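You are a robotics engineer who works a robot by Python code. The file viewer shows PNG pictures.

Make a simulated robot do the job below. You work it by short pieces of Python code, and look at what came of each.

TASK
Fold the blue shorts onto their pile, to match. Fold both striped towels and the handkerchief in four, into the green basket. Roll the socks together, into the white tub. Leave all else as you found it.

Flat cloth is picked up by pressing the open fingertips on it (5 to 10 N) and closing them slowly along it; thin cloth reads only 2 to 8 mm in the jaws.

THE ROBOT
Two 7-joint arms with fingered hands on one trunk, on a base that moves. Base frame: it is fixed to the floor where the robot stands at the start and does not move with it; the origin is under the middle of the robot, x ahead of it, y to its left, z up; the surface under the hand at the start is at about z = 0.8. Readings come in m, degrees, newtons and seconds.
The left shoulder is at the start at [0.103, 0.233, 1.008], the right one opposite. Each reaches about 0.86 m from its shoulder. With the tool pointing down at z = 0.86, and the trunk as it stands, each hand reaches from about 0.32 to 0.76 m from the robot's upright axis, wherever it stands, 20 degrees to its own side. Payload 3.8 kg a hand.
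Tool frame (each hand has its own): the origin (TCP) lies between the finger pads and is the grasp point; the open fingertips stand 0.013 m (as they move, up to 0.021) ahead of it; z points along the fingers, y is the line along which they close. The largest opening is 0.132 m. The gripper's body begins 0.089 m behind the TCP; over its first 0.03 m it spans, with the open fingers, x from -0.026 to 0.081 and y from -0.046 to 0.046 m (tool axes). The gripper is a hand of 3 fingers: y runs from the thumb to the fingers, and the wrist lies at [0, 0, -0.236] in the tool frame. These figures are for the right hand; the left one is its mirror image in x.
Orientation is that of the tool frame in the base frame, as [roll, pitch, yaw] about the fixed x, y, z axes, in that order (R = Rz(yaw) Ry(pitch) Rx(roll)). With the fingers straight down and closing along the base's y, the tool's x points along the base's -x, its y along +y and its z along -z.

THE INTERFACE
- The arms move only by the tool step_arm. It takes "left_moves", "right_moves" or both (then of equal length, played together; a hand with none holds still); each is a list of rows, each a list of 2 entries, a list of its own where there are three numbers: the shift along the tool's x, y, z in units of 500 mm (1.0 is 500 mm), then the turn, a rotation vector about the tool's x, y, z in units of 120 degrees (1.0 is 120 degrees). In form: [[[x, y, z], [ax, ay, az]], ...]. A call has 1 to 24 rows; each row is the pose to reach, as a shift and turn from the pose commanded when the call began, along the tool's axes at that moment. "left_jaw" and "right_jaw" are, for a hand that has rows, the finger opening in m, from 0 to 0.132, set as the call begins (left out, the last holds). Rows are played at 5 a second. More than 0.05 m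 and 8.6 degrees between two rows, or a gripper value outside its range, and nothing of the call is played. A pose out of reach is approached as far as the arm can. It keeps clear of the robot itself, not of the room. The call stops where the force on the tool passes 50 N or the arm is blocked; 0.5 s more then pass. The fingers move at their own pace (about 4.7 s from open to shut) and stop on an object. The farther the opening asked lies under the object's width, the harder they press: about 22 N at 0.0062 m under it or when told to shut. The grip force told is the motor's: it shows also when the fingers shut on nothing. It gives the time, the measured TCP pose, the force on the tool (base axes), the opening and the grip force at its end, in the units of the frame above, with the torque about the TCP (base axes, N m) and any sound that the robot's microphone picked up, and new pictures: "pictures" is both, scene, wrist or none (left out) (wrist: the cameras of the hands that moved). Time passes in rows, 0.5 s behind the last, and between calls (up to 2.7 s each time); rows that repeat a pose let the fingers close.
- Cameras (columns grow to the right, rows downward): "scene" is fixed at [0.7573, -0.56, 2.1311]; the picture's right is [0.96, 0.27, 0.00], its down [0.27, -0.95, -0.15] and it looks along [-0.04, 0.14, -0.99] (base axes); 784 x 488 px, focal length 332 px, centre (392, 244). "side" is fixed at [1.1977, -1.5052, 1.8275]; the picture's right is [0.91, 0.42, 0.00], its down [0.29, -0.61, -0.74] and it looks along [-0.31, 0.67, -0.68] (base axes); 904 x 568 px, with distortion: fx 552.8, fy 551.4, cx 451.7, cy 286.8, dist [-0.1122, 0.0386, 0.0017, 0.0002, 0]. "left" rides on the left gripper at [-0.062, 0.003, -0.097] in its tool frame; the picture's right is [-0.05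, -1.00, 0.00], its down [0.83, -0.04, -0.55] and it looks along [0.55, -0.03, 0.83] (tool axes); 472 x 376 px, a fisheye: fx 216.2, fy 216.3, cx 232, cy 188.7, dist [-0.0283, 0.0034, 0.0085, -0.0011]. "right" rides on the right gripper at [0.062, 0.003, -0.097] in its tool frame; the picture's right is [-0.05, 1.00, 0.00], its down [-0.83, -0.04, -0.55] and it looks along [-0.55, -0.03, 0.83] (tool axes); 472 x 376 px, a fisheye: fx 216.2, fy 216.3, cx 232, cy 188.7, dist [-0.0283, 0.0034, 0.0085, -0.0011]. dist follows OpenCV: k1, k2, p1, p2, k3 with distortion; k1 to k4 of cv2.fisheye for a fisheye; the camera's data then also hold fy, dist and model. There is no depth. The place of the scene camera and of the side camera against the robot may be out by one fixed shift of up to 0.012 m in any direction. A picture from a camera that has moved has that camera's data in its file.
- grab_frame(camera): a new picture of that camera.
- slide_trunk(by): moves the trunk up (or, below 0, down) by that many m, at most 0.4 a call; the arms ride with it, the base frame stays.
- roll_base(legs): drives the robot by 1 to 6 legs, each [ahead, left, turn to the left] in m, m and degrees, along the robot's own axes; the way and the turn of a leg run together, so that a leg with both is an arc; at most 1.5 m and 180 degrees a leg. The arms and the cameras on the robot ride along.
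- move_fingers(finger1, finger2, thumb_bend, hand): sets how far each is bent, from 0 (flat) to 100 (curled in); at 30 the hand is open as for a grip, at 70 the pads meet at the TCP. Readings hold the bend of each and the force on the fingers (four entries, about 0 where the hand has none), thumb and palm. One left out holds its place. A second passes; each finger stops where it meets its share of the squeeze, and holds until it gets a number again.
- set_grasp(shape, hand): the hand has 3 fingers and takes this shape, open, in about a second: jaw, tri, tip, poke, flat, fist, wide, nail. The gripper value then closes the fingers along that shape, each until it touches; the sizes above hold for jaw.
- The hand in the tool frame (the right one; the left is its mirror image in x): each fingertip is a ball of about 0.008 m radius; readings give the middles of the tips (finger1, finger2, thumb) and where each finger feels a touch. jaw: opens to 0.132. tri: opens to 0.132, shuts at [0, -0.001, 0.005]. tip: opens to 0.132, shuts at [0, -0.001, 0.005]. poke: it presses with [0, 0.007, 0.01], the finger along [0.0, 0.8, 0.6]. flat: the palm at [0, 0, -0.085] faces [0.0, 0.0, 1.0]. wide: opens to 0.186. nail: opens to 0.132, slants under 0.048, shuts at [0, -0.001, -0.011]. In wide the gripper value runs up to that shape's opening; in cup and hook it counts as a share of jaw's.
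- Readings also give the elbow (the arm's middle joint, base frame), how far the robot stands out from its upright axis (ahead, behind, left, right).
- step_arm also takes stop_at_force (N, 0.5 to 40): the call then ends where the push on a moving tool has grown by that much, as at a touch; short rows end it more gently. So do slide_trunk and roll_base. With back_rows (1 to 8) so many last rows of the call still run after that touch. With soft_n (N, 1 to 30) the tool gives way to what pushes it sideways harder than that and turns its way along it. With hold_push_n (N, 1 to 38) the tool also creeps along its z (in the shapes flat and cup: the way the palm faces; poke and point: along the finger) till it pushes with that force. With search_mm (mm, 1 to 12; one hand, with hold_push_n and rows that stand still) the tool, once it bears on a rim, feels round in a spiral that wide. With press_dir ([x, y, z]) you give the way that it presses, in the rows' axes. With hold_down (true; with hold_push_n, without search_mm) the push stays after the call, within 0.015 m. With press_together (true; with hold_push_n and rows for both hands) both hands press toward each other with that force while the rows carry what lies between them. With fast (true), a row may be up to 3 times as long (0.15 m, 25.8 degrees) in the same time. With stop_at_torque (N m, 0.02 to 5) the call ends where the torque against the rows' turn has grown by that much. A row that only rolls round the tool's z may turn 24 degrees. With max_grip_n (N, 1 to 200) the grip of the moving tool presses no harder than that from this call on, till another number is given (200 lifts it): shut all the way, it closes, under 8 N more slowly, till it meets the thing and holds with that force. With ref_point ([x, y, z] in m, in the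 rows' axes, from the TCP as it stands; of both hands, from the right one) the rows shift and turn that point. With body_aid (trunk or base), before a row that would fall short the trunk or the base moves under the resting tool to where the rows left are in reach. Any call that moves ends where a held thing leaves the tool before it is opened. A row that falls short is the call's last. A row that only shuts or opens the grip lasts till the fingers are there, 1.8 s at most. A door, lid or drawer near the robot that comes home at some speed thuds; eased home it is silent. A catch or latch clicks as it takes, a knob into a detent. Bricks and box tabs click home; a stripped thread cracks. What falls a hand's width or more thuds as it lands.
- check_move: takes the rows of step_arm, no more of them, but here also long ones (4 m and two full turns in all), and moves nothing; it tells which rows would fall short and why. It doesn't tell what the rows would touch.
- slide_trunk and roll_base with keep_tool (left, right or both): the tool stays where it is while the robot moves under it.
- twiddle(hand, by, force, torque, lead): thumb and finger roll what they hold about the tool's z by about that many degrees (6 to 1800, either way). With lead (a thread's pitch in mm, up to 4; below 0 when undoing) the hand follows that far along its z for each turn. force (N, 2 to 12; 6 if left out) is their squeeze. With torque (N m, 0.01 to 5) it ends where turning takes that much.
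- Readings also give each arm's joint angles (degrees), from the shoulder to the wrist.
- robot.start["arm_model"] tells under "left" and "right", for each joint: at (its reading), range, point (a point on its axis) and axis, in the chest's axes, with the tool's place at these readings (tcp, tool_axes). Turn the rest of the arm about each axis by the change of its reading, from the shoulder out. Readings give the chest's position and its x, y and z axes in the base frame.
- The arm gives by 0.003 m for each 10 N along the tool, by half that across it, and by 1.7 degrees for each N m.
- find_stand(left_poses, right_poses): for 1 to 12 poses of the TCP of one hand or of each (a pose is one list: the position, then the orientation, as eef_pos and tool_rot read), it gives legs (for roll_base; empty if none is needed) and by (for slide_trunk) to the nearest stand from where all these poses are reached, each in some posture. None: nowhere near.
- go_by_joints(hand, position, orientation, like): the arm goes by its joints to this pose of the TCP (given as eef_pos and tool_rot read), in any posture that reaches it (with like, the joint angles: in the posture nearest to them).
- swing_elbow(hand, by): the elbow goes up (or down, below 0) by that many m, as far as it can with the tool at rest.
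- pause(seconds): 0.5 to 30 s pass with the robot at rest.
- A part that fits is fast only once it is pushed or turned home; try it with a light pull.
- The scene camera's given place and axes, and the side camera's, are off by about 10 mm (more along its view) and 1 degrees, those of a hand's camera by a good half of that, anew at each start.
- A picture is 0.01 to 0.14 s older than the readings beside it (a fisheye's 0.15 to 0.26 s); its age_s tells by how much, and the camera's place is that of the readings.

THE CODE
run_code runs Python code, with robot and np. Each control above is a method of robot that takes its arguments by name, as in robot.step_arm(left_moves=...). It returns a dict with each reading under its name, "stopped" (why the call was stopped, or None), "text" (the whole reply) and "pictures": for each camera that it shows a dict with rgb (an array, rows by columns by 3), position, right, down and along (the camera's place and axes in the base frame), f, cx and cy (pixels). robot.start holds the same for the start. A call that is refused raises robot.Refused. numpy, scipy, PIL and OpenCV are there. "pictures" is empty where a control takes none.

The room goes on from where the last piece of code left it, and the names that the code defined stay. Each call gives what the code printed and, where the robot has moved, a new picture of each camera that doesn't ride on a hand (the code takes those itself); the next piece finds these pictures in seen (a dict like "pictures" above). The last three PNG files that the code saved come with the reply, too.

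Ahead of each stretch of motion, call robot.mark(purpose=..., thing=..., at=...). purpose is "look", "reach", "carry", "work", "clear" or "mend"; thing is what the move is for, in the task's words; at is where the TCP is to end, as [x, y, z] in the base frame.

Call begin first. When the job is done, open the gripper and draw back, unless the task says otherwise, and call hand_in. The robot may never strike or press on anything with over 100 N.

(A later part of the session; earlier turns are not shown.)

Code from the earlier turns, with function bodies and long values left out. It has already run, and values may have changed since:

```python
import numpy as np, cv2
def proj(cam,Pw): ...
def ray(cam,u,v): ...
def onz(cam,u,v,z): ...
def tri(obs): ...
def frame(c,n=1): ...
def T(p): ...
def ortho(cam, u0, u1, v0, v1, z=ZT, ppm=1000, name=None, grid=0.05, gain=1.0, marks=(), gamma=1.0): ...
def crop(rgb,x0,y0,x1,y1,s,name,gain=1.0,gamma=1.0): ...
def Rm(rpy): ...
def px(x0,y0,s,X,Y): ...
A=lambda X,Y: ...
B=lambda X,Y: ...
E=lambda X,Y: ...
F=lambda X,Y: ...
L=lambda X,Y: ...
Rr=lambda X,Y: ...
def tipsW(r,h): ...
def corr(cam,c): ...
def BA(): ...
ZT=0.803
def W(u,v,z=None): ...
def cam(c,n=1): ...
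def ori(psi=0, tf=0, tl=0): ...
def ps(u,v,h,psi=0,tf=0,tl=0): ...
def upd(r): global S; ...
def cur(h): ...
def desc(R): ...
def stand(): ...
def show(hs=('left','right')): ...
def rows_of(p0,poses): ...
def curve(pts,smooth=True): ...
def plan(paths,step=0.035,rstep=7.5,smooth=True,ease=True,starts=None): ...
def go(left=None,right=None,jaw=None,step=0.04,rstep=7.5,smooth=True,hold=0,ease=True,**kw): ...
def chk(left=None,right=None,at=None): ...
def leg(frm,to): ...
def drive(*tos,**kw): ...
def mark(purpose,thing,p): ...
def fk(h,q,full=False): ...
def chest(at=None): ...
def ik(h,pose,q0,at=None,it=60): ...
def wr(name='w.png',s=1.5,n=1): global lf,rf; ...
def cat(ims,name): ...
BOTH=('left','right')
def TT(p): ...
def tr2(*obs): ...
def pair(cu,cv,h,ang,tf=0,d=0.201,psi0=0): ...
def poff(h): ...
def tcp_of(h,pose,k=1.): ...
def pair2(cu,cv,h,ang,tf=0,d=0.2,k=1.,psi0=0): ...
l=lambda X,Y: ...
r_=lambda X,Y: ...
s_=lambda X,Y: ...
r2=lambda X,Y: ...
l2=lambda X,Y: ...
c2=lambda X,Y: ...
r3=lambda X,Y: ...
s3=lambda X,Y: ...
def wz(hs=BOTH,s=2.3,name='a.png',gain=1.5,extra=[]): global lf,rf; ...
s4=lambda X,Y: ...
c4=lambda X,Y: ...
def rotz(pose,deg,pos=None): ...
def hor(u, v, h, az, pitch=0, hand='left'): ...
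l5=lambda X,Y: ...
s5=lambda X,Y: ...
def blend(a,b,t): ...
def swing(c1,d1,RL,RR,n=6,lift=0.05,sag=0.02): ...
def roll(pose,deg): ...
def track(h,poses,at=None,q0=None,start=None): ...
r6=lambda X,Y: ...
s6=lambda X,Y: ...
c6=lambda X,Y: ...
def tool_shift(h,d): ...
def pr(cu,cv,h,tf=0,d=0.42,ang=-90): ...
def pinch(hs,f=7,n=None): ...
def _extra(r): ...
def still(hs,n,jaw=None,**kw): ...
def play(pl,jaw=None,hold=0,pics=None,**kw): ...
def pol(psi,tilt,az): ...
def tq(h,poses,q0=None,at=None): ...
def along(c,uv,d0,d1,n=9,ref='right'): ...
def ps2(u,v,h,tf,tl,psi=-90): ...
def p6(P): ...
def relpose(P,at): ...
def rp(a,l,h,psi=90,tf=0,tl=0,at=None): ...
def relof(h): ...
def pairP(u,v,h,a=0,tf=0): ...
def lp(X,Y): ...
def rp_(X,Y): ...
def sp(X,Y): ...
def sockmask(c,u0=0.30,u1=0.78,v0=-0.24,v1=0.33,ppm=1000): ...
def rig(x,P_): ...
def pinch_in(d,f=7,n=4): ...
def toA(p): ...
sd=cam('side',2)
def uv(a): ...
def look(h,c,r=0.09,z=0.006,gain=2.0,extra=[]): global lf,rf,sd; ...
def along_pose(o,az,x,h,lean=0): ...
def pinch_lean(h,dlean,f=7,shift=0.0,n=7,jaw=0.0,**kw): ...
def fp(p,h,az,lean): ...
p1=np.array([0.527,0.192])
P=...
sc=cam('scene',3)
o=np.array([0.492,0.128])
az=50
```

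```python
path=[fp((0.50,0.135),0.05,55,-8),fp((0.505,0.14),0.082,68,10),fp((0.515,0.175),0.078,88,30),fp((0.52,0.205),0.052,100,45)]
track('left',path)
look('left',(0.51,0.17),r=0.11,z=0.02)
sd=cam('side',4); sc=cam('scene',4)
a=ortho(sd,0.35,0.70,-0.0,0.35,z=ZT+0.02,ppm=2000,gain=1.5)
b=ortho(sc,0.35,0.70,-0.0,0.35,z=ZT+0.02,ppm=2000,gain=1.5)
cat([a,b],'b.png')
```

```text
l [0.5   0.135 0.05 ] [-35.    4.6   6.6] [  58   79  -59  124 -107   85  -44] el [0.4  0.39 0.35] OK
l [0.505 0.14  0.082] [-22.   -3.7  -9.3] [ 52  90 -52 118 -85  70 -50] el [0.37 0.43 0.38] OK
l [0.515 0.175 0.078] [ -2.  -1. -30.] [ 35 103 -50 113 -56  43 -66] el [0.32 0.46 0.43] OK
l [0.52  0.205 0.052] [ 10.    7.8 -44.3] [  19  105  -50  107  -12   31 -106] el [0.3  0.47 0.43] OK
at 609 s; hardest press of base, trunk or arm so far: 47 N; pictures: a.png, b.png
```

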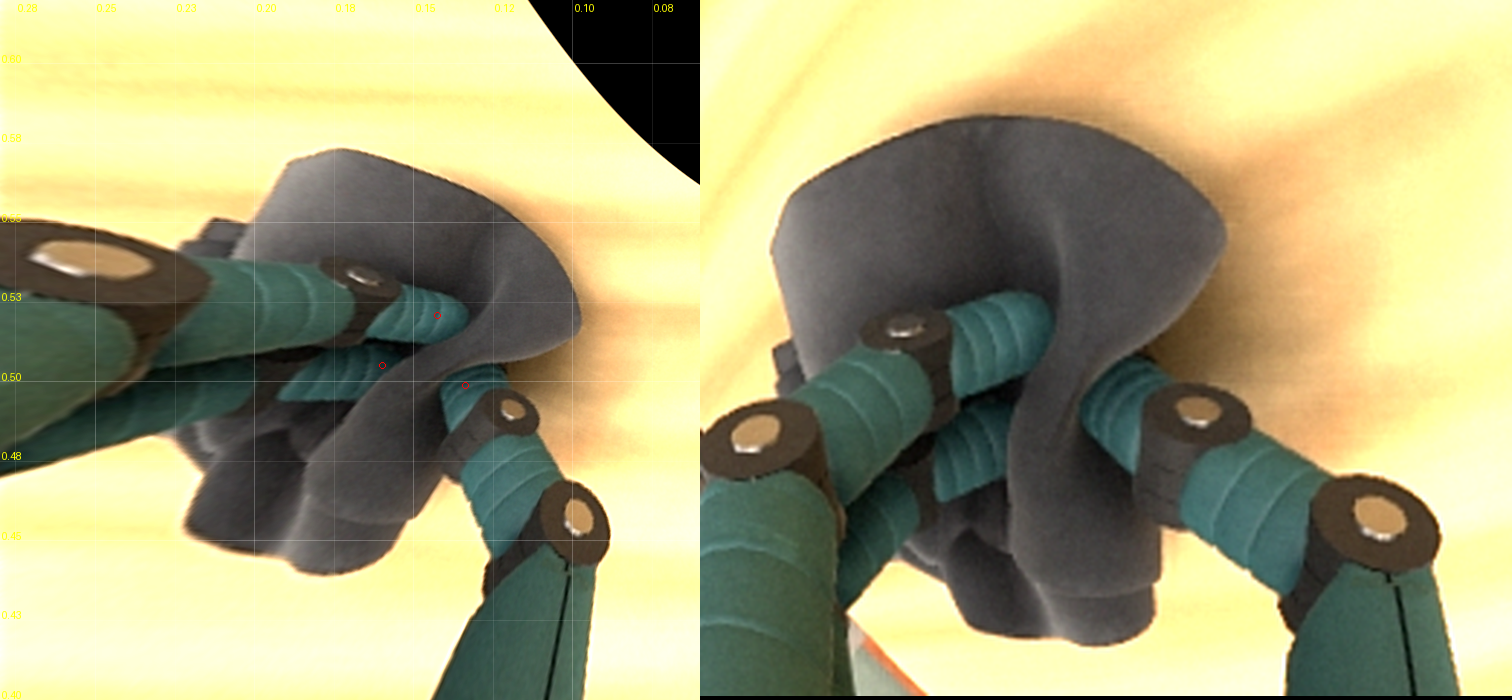

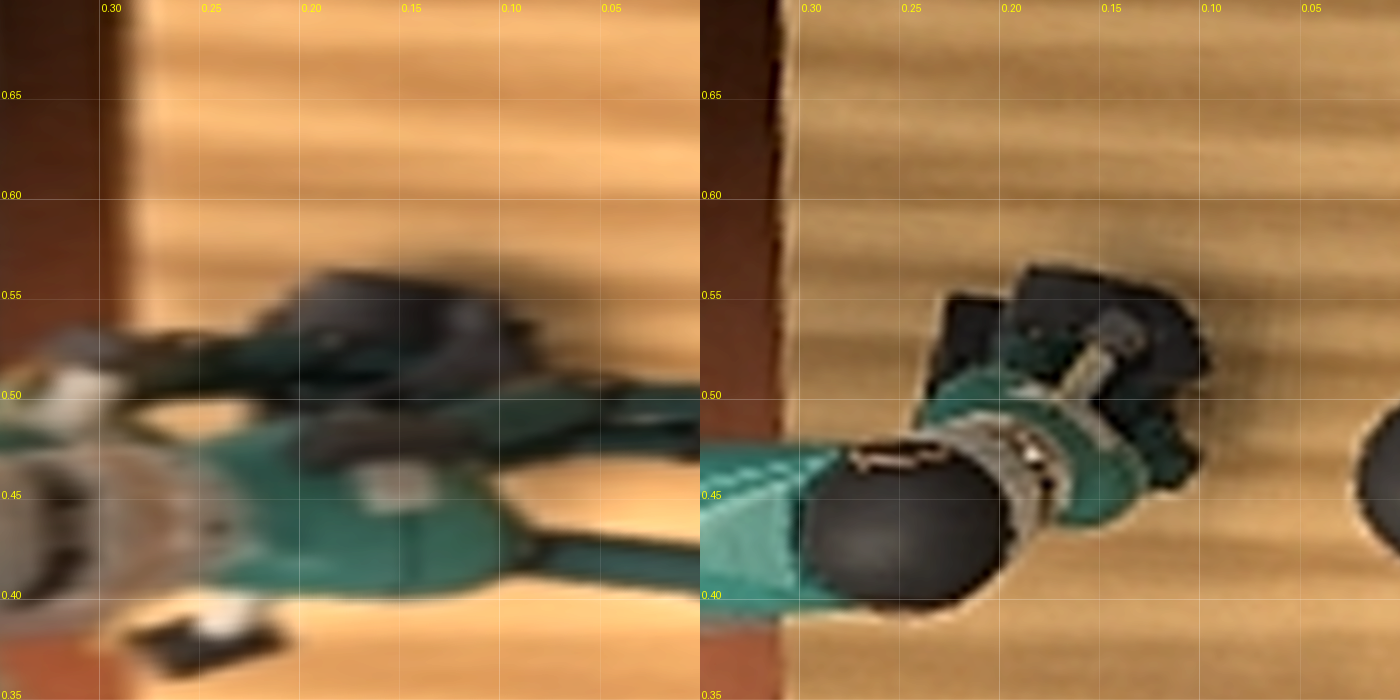

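```python
mark('work','socks: roll together',path[-1])
go(left=path[:2],step=0.02,rstep=6)
show(['left'])
look('left',(0.51,0.17),r=0.11,z=0.03)
sd=cam('side',4); sc=cam('scene',4)
q=px(sd,W(0.51,0.17,ZT+0.04)) if False else proj(sd,W(0.51,0.17,ZT+0.04))
print(q)
b=crop(sd['rgb'],int(q[0]-40),int(q[1]-40),int(q[0]+40),int(q[1]+30),10,'b.png',gain=1.8)
```

```text
L [0.5042 0.1402 0.0789] [-22.1  -4.1  -9.2] F [-0.5  0.1 -0.6] w 0.0078 g 22.6 q [ 52  89 -51 118 -85  71 -50]
t 611.1 stand [  0.038  -0.026 -21.55 ] stopped None
[463.62821447 129.8850512 ]
at 612 s; hardest press of base, trunk or arm so far: 47 N; pictures: scene, side, a.png, b.png
```

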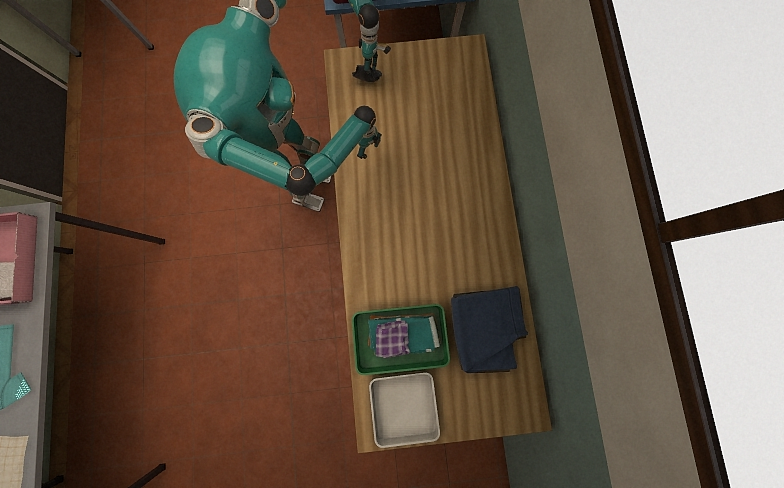

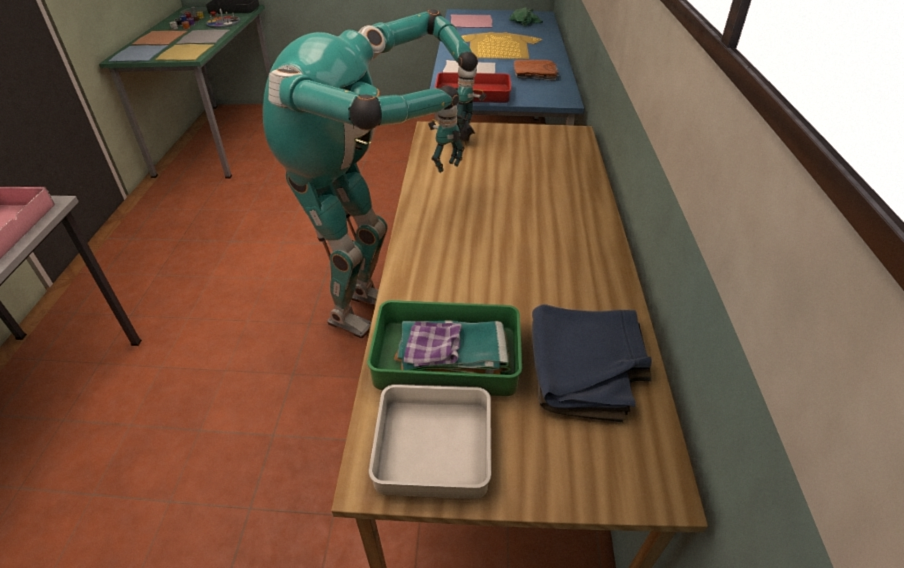

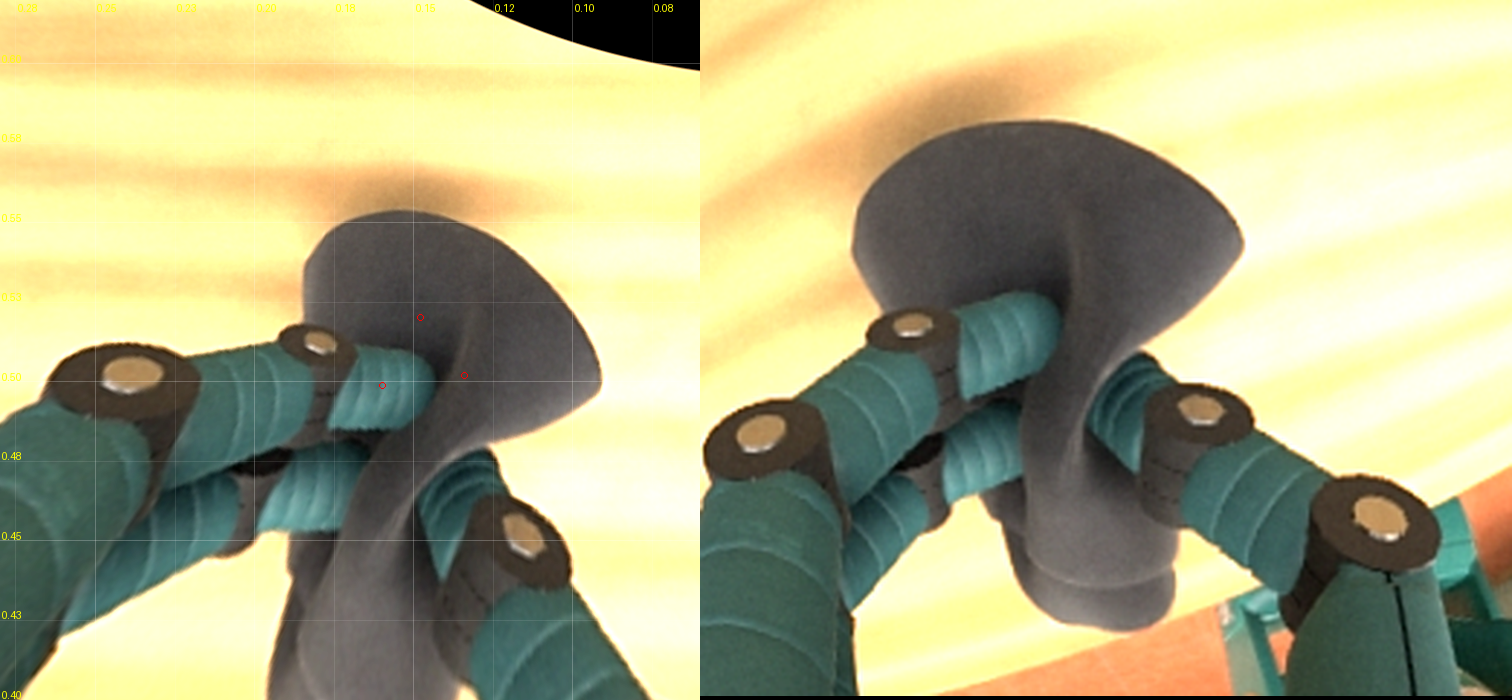

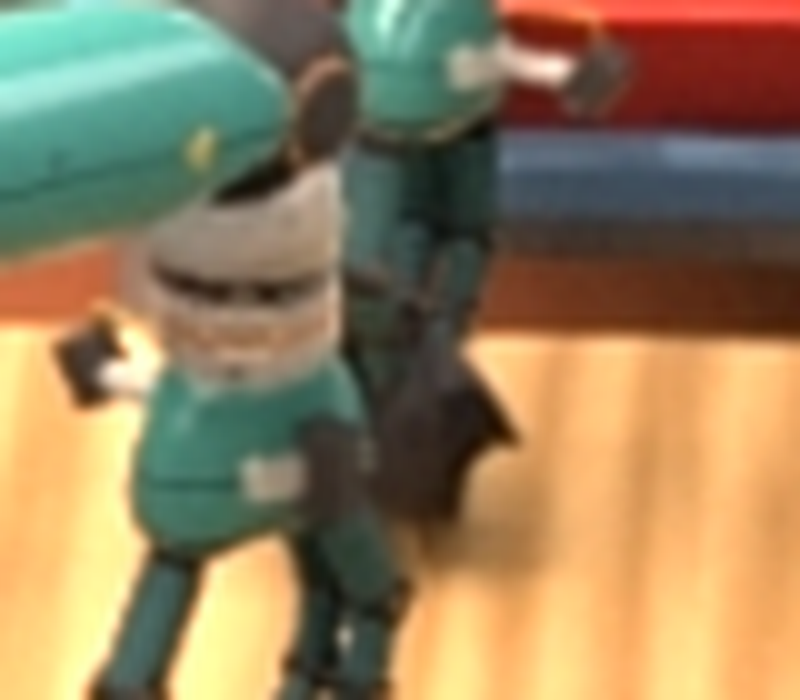

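```python
rf=cam('right',4); sc=cam('scene',4)
q=proj(rf,W(0.505,0.15,ZT+0.04)); print(q)
a=crop(rf['rgb'],max(0,int(q[0]-50)),max(0,int(q[1]-50)),int(q[0]+50),int(q[1]+50),7,'a.png',gain=1.8)
b=ortho(sc,0.35,0.70,-0.0,0.35,z=ZT+0.03,ppm=2000,gain=1.8)
cat([a,b],'a.png')
```

```text
[4.78000368e+02 4.70694885e-01]
at 612 s; hardest press of base, trunk or arm so far: 47 N; pictures: a.png
```

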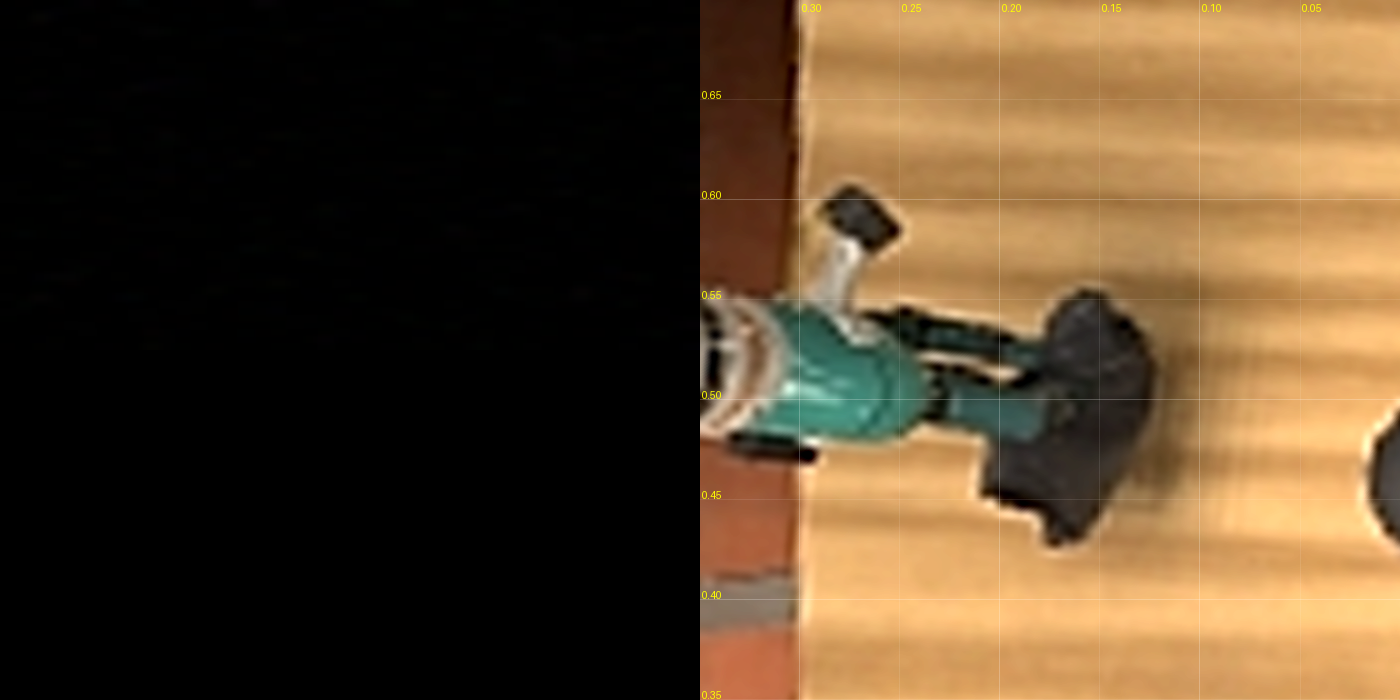

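```python
p2=[fp((0.507,0.172),0.072,86,28),fp((0.507,0.198),0.048,98,45)]
track('left',p2)
mark('work','socks: roll together',p2[-1])
go(left=p2,step=0.02,rstep=6)
show(['left'])
look('left',(0.51,0.17),r=0.11,z=0.03)
sd=cam('side',4); sc=cam('scene',4)
q=proj(sd,W(0.51,0.17,ZT+0.04))
a=crop(sd['rgb'],int(q[0]-40),int(q[1]-35),int(q[0]+40),int(q[1]+35),10,'b.png',gain=1.8)
b=ortho(sc,0.35,0.70,-0.0,0.35,z=ZT+0.03,ppm=2000,gain=1.8)
cat([a,b],'b.png')
```

```text
l [0.507 0.172 0.072] [ -4.   -2.  -27.9] [ 35 102 -49 114 -60  45 -63] el [0.32 0.46 0.42] OK
l [0.507 0.198 0.048] [  8.    6.3 -44.6] [  17  105  -50  109  -13   31 -107] el [0.3  0.47 0.43] OK
L [0.5071 0.1985 0.047 ] [  8.    6.2 -44.6] F [-0.7  0.1  1.1] w 0.0075 g 22.0 q [  16  105  -48  109  -14   31 -107]
t 613.8 stand [  0.038  -0.026 -21.55 ] stopped None
at 614 s; hardest press of base, trunk or arm so far: 47 N; pictures: scene, side, a.png, b.png
```

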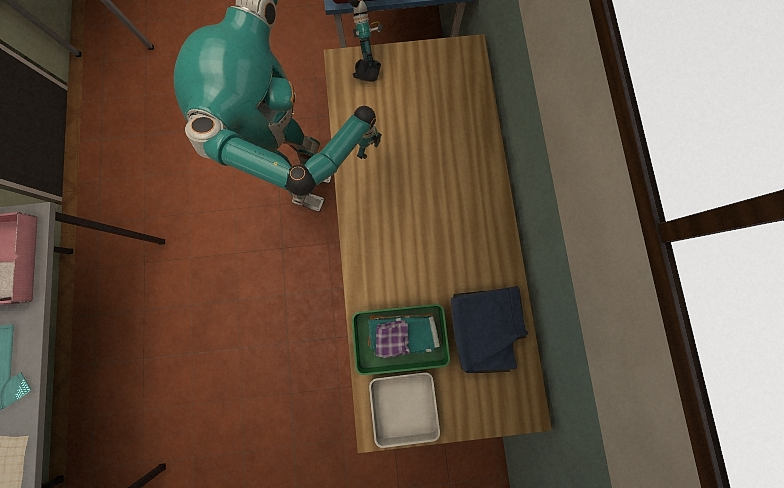

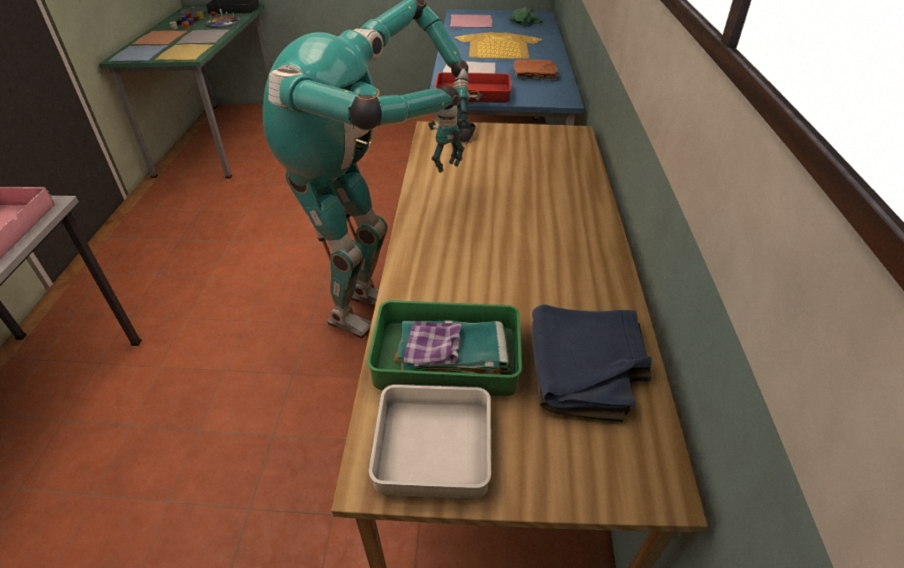

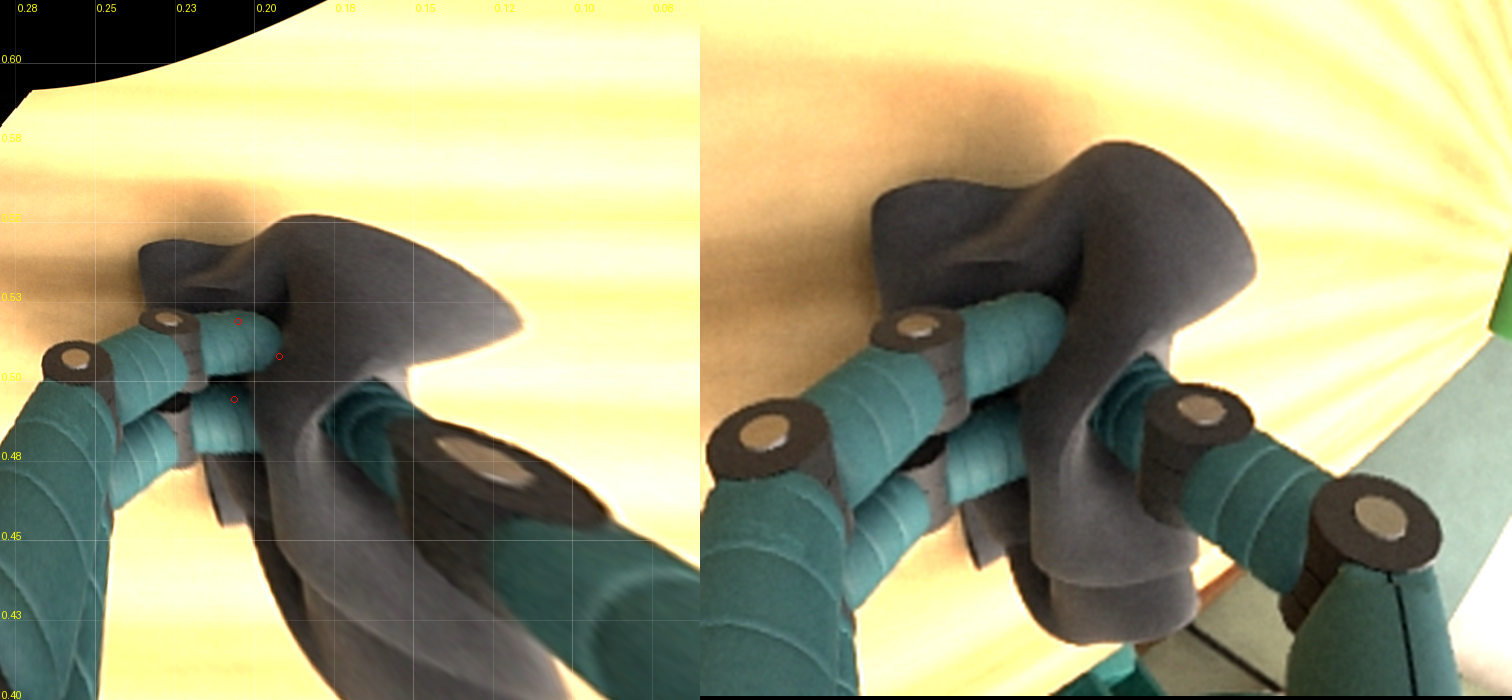

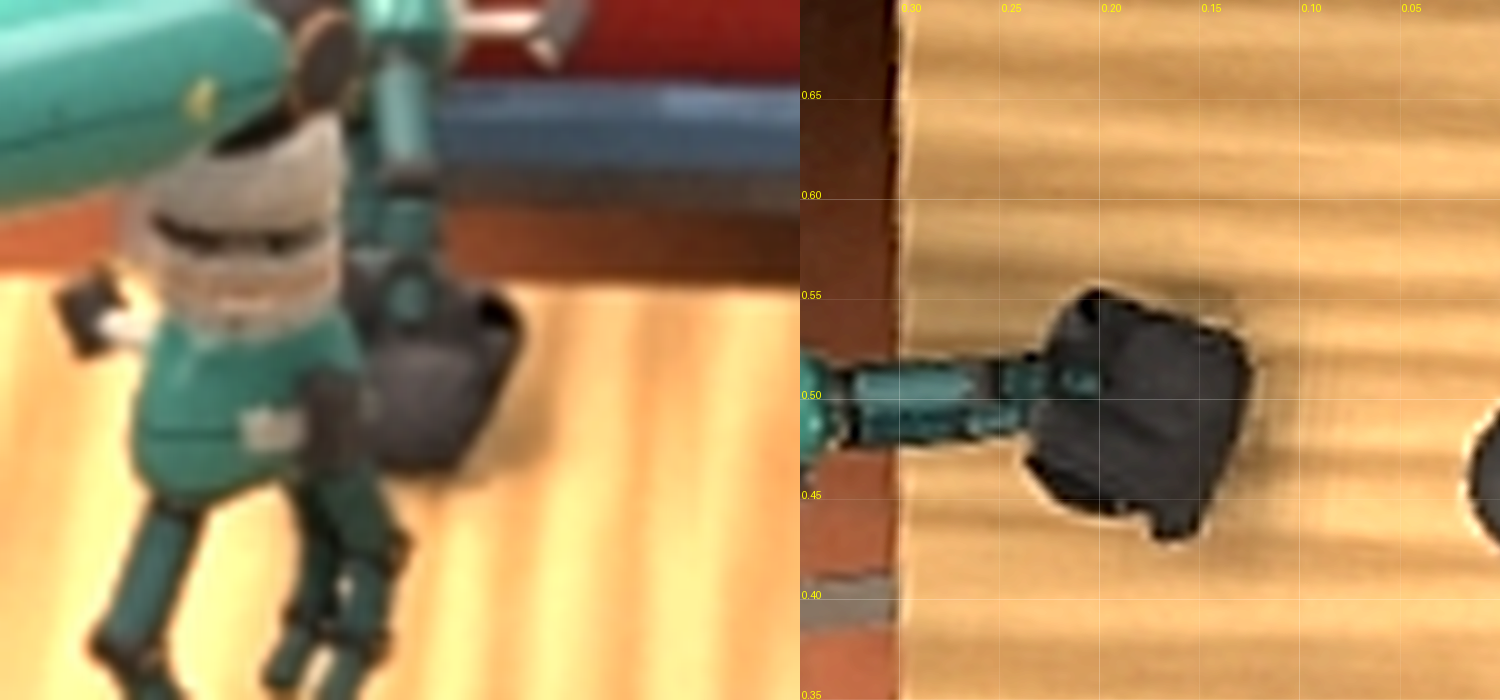

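```python
P1=fp((0.507,0.207),0.04,98,47)
track('left',[P1,fp((0.503,0.235),0.06,98,42),fp((0.50,0.225),0.105,90,22),fp((0.497,0.19),0.12,78,0)])
mark('work','socks: roll together',P1)
go(left=[P1],step=0.01)
show(['left'])
mark('clear','socks',fp((0.497,0.19),0.12,78,0))
still(['left'],4,jaw=0.03)
show(['left'])
look('left',(0.51,0.17),r=0.11,z=0.03)
sd=cam('side',4); sc=cam('scene',4)
q=proj(sd,W(0.51,0.17,ZT+0.04))
a=crop(sd['rgb'],int(q[0]-40),int(q[1]-35),int(q[0]+40),int(q[1]+35),10,'b.png',gain=1.8)
b=ortho(sc,0.35,0.70,-0.0,0.35,z=ZT+0.03,ppm=2000,gain=1.8)
cat([a,b],'b.png')
```

```text
l [0.507 0.207 0.04 ] [  8.    6.5 -46.5] [  13  103  -47  106   -9   33 -113] el [0.3  0.47 0.42] OK
l [0.503 0.235 0.06 ] [  8.    5.8 -41.6] [  12  111  -48  108   -8   34 -112] el [0.29 0.46 0.46] OK
l [0.5   0.225 0.105] [  0.  -0. -22.] [ 11 116 -29 116 -51  43 -67] el [0.29 0.45 0.49] OK
l [0.497 0.19  0.12 ] [-12.  -0.   0.] [ 33  89 -22 123 -91  89 -37] el [0.34 0.45 0.36] OK
L [0.507  0.2062 0.0412] [  8.2   6.6 -46.8] F [-0.5 -0.   1.4] w 0.0075 g 21.8 q [  13  104  -47  106   -8   33 -114]
t 615.0 stand [  0.038  -0.026 -21.55 ] stopped None
L [0.507  0.2062 0.0408] [  8.2   6.6 -46.8] F [-0.5  0.2  0.7] w 0.0235 g 0.8 q [  13  104  -47  106   -8   33 -114]
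t 617.1 stand [  0.038  -0.026 -21.55 ] stopped None
at 617 s; hardest press of base, trunk or arm so far: 47 N; pictures: scene, side, a.png, b.png
```

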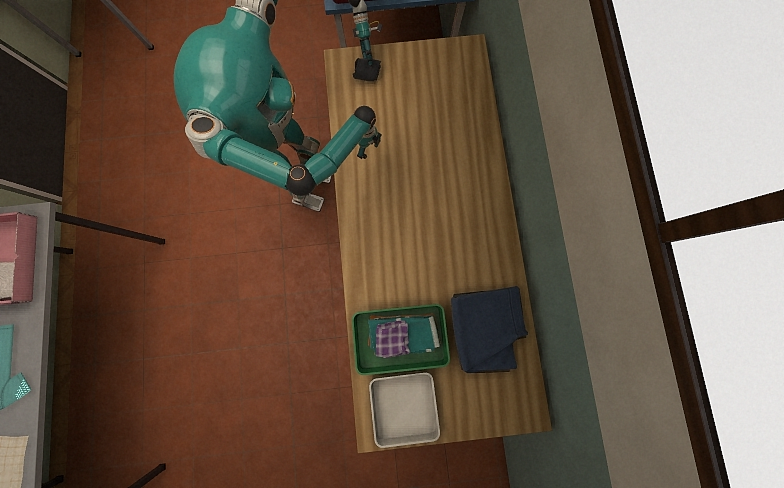

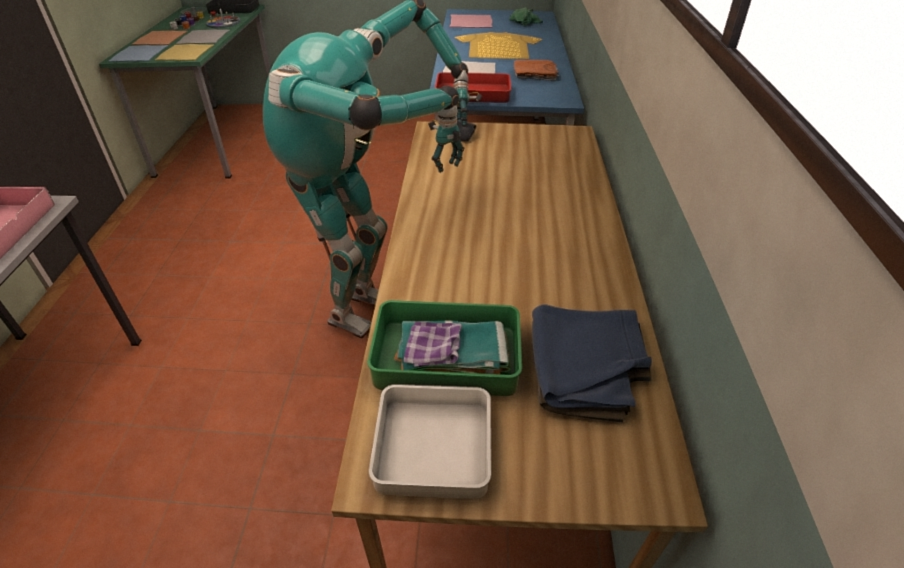

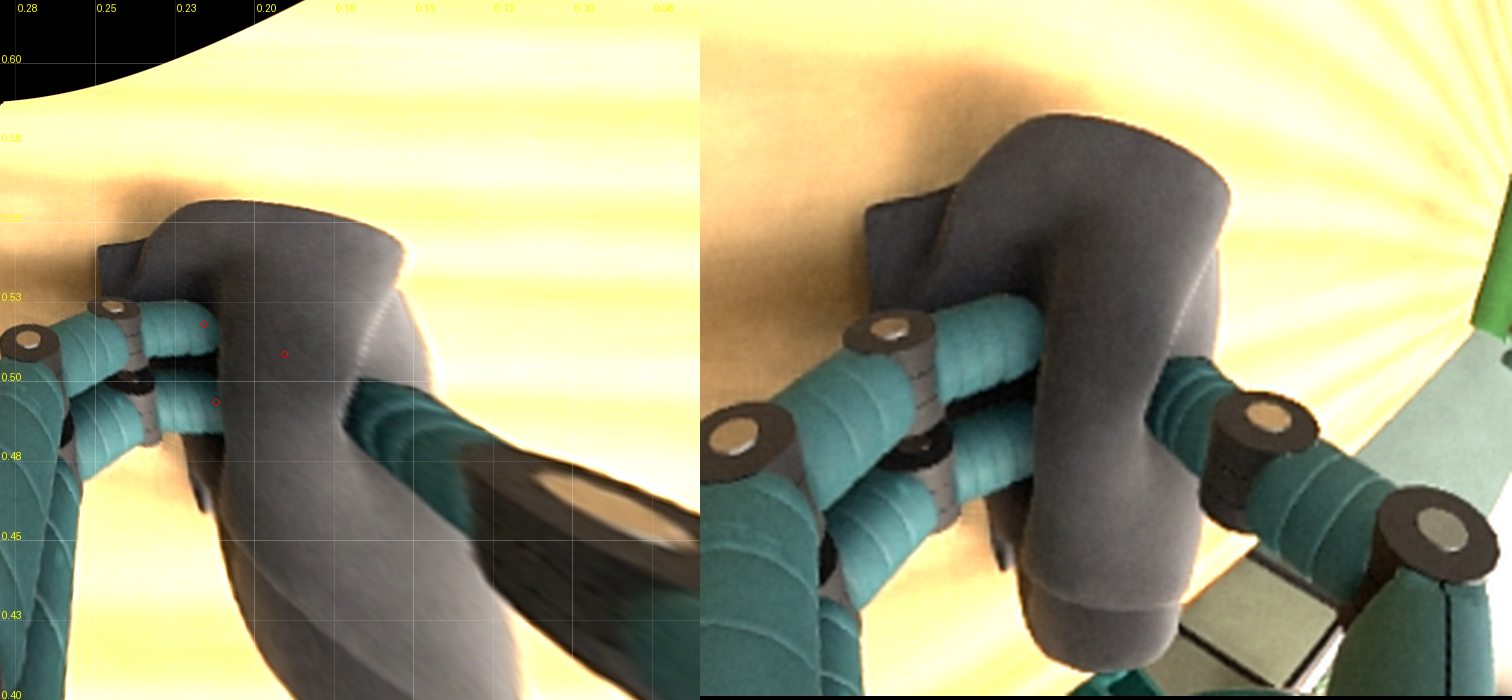

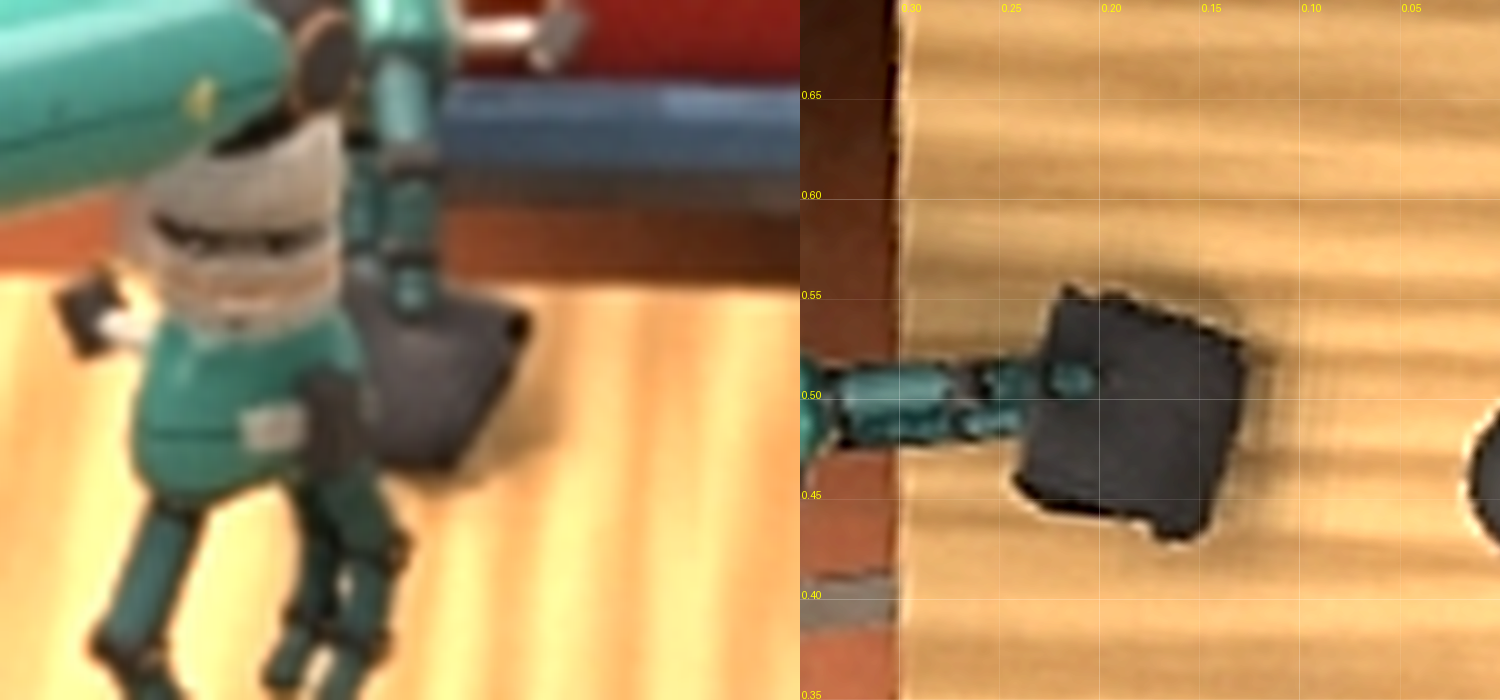

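```python
wp=[fp((0.504,0.228),0.042,98,47),fp((0.502,0.25),0.056,98,44)]
go(left=wp,step=0.012,jaw=0.04)
show(['left'])
wp2=[fp((0.50,0.25),0.095,92,28),fp((0.497,0.19),0.125,78,0)]
go(left=wp2,step=0.03,jaw=0.125)
show(['left'])
look('left',(0.495,0.185),r=0.11,z=0.03)
sd=cam('side',4); sc=cam('scene',4)
q=proj(sd,W(0.51,0.17,ZT+0.04))
a=crop(sd['rgb'],int(q[0]-40),int(q[1]-35),int(q[0]+40),int(q[1]+35),10,'b.png',gain=1.8)
b=ortho(sc,0.35,0.70,-0.0,0.35,z=ZT+0.03,ppm=2000,gain=1.8)
cat([a,b],'b.png')
```

```text
L [0.5026 0.2507 0.0561] [  7.8   5.9 -43.6] F [-0.6  0.2  0.4] w 0.0405 g 0.1 q [   9  110  -47  104   -2   38 -120]
t 618.7 stand [  0.038  -0.026 -21.55 ] stopped None
L [0.4969 0.1891 0.1241] [-11.7  -0.1   0.2] F [-0.8  0.4 -0.6] w 0.1238 g 0.0 q [ 33  89 -21 124 -91  90 -36]
t 620.9 stand [  0.038  -0.026 -21.55 ] stopped None
at 621 s; hardest press of base, trunk or arm so far: 47 N; pictures: scene, side, a.png, b.png
```

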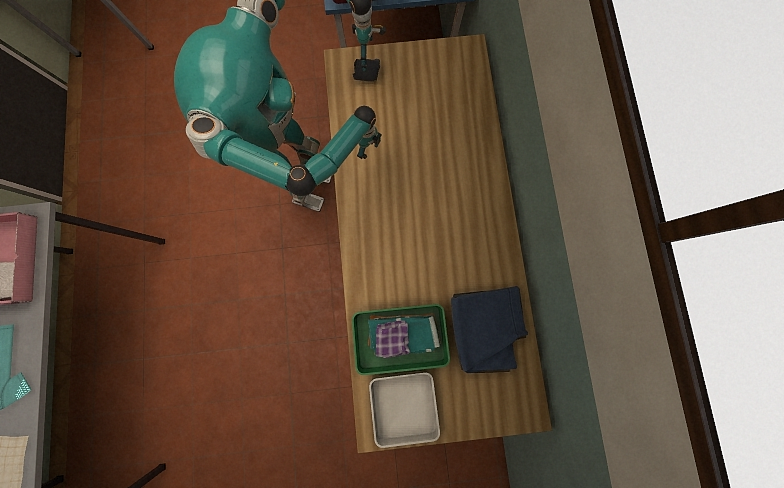

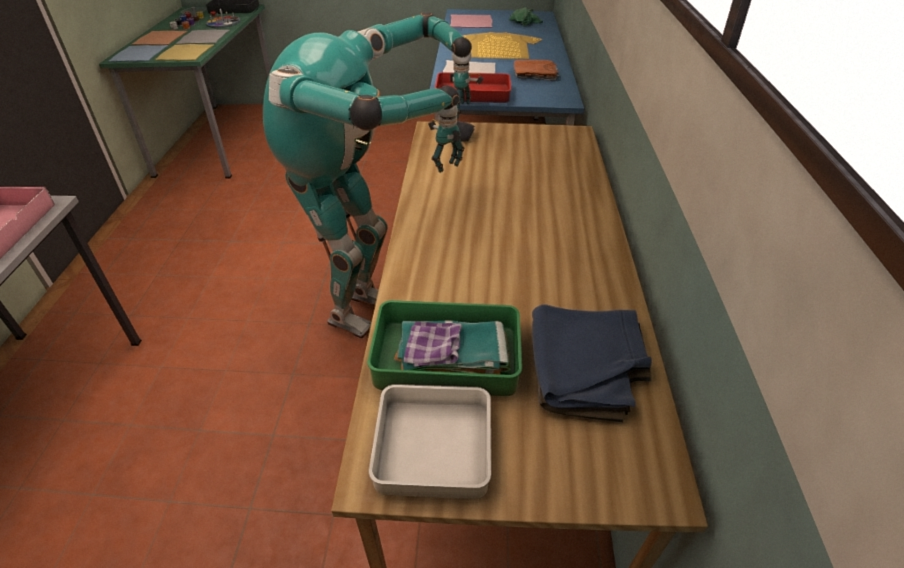

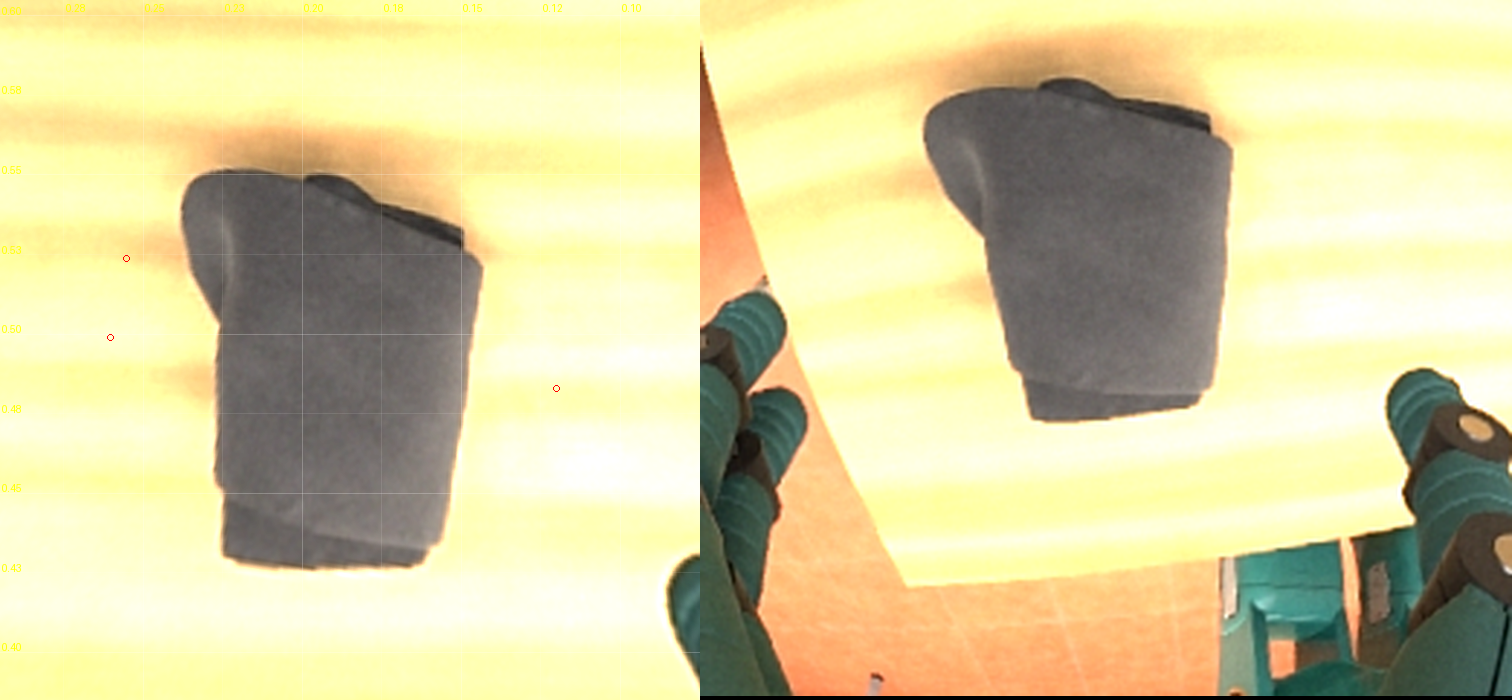

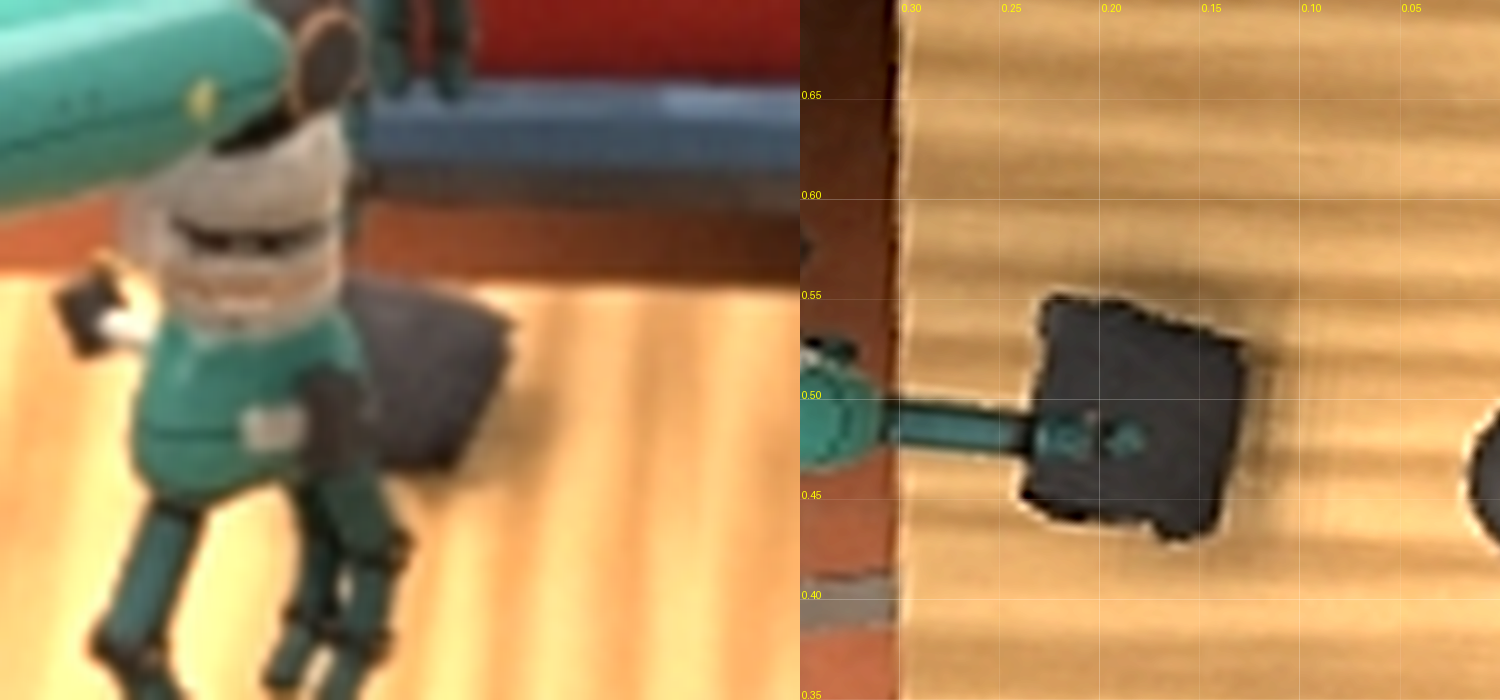

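```python
G=fp((0.487,0.188),0.02,86,0)
qq=track('left',[fp((0.487,0.188),0.07,86,0),G,fp((0.487,0.188),0.17,86,0)])
for st in [(0.02,-1.0,-40),(0.03,-1.05,-35),(0.04,-1.1,-30)]:
    print(st)
    for az in (86-18,60,45):
        track('left',[fp((0.50,-1.21),0.17,az,0),fp((0.50,-1.21),0.03,az,0)],at=st,q0=qq)
print(relof('left'),relof('right'))
sc=cam('scene',4); sd=cam('side',4)
a=ortho(sc,0.28,0.78,-1.42,-0.92,z=ZT+0.06,ppm=1400,gain=1.3)
b=ortho(sd,0.28,0.78,-1.42,-0.92,z=ZT+0.06,ppm=1400,gain=1.3)
cat([a,b],'b.png')
```

```text
l [0.487 0.188 0.07 ] [-4. -0.  0.] [ 29  85 -25 124 -99  85 -27] el [0.34 0.45 0.34] OK
l [0.487 0.188 0.02 ] [-4. -0.  0.] [  26   81  -30  122 -106   82  -28] el [0.34 0.44 0.31] OK
l [0.487 0.188 0.17 ] [-4. -0.  0.] [ 35  93 -17 125 -83  92 -27] el [0.34 0.45 0.39] OK
(0.02, -1.0, -40)
l [ 0.5  -1.21  0.17] [-22.  -0.   0.] [  77   44  -44   92 -103  109  -14] el [ 0.51 -0.93  0.31] OK
l [ 0.5  -1.21  0.03] [-22.  -0.   0.] [  66   41  -51   88 -114   96  -18] el [ 0.49 -0.91  0.25] OK
l [ 0.5  -1.21  0.17] [-30.  -0.   0.] [  78   44  -44   92 -103  109  -22] el [ 0.51 -0.93  0.32] OK
l [ 0.5  -1.21  0.03] [-30.  -0.   0.] [  66   41  -51   88 -113   96  -26] el [ 0.49 -0.91  0.25] OK
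l [ 0.5  -1.21  0.17] [-45.  -0.   0.] [  78   44  -45   92 -102  109  -37] el [ 0.51 -0.92  0.32] OK
l [ 0.5  -1.21  0.03] [-45.  -0.   0.] [  66   41  -51   88 -113   95  -41] el [ 0.49 -0.91  0.25] OK
(0.03, -1.05, -35)
l [ 0.5  -1.21  0.17] [-22.  -0.   0.] [  76   45  -44   98 -101  110  -14] el [ 0.51 -0.93  0.31] OK
l [ 0.5  -1.21  0.03] [-22.  -0.   0.] [  65   42  -52   95 -114   97  -19] el [ 0.49 -0.91  0.24] OK
l [ 0.5  -1.21  0.17] [-30.  -0.   0.] [  76   45  -44   98 -101  110  -22] el [ 0.51 -0.93  0.31] OK
l [ 0.5  -1.21  0.03] [-30.  -0.   0.] [  65   42  -52   95 -113   97  -26] el [ 0.49 -0.91  0.24] OK
l [ 0.5  -1.21  0.17] [-45.  -0.   0.] [  76   45  -44   98 -101  110  -37] el [ 0.51 -0.93  0.31] OK
l [ 0.5  -1.21  0.03] [-45.  -0.   0.] [  65   42  -52   95 -113   96  -41] el [ 0.49 -0.91  0.24] OK
(0.04, -1.1, -30)
l [ 0.5  -1.21  0.17] [-22.  -0.   0.] [  75   46  -44  104 -100  110  -15] el [ 0.51 -0.93  0.31] OK
l [ 0.5  -1.21  0.03] [-22.  -0.   0.] [  63   43  -52  100 -114   97  -20] el [ 0.49 -0.91  0.24] OK
l [ 0.5  -1.21  0.17] [-30.  -0.   0.] [  75   46  -44  104 -100  110  -23] el [ 0.51 -0.93  0.31] OK
l [ 0.5  -1.21  0.03] [-30.  -0.   0.] [  63   43  -52  100 -113   97  -27] el [ 0.49 -0.91  0.24] OK
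l [ 0.5  -1.21  0.17] [-45.  -0.   0.] [  75   46  -44  104 -100  110  -38] el [ 0.51 -0.93  0.31] OK
l [ 0.5  -1.21  0.03] [-45.  -0.   0.] [  63   43  -52  100 -113   97  -42] el [ 0.49 -0.91  0.24] OK
[0.348 0.369 0.124] [ 0.475 -0.022  0.109]
at 621 s; hardest press of base, trunk or arm so far: 47 N; pictures: b.png
```

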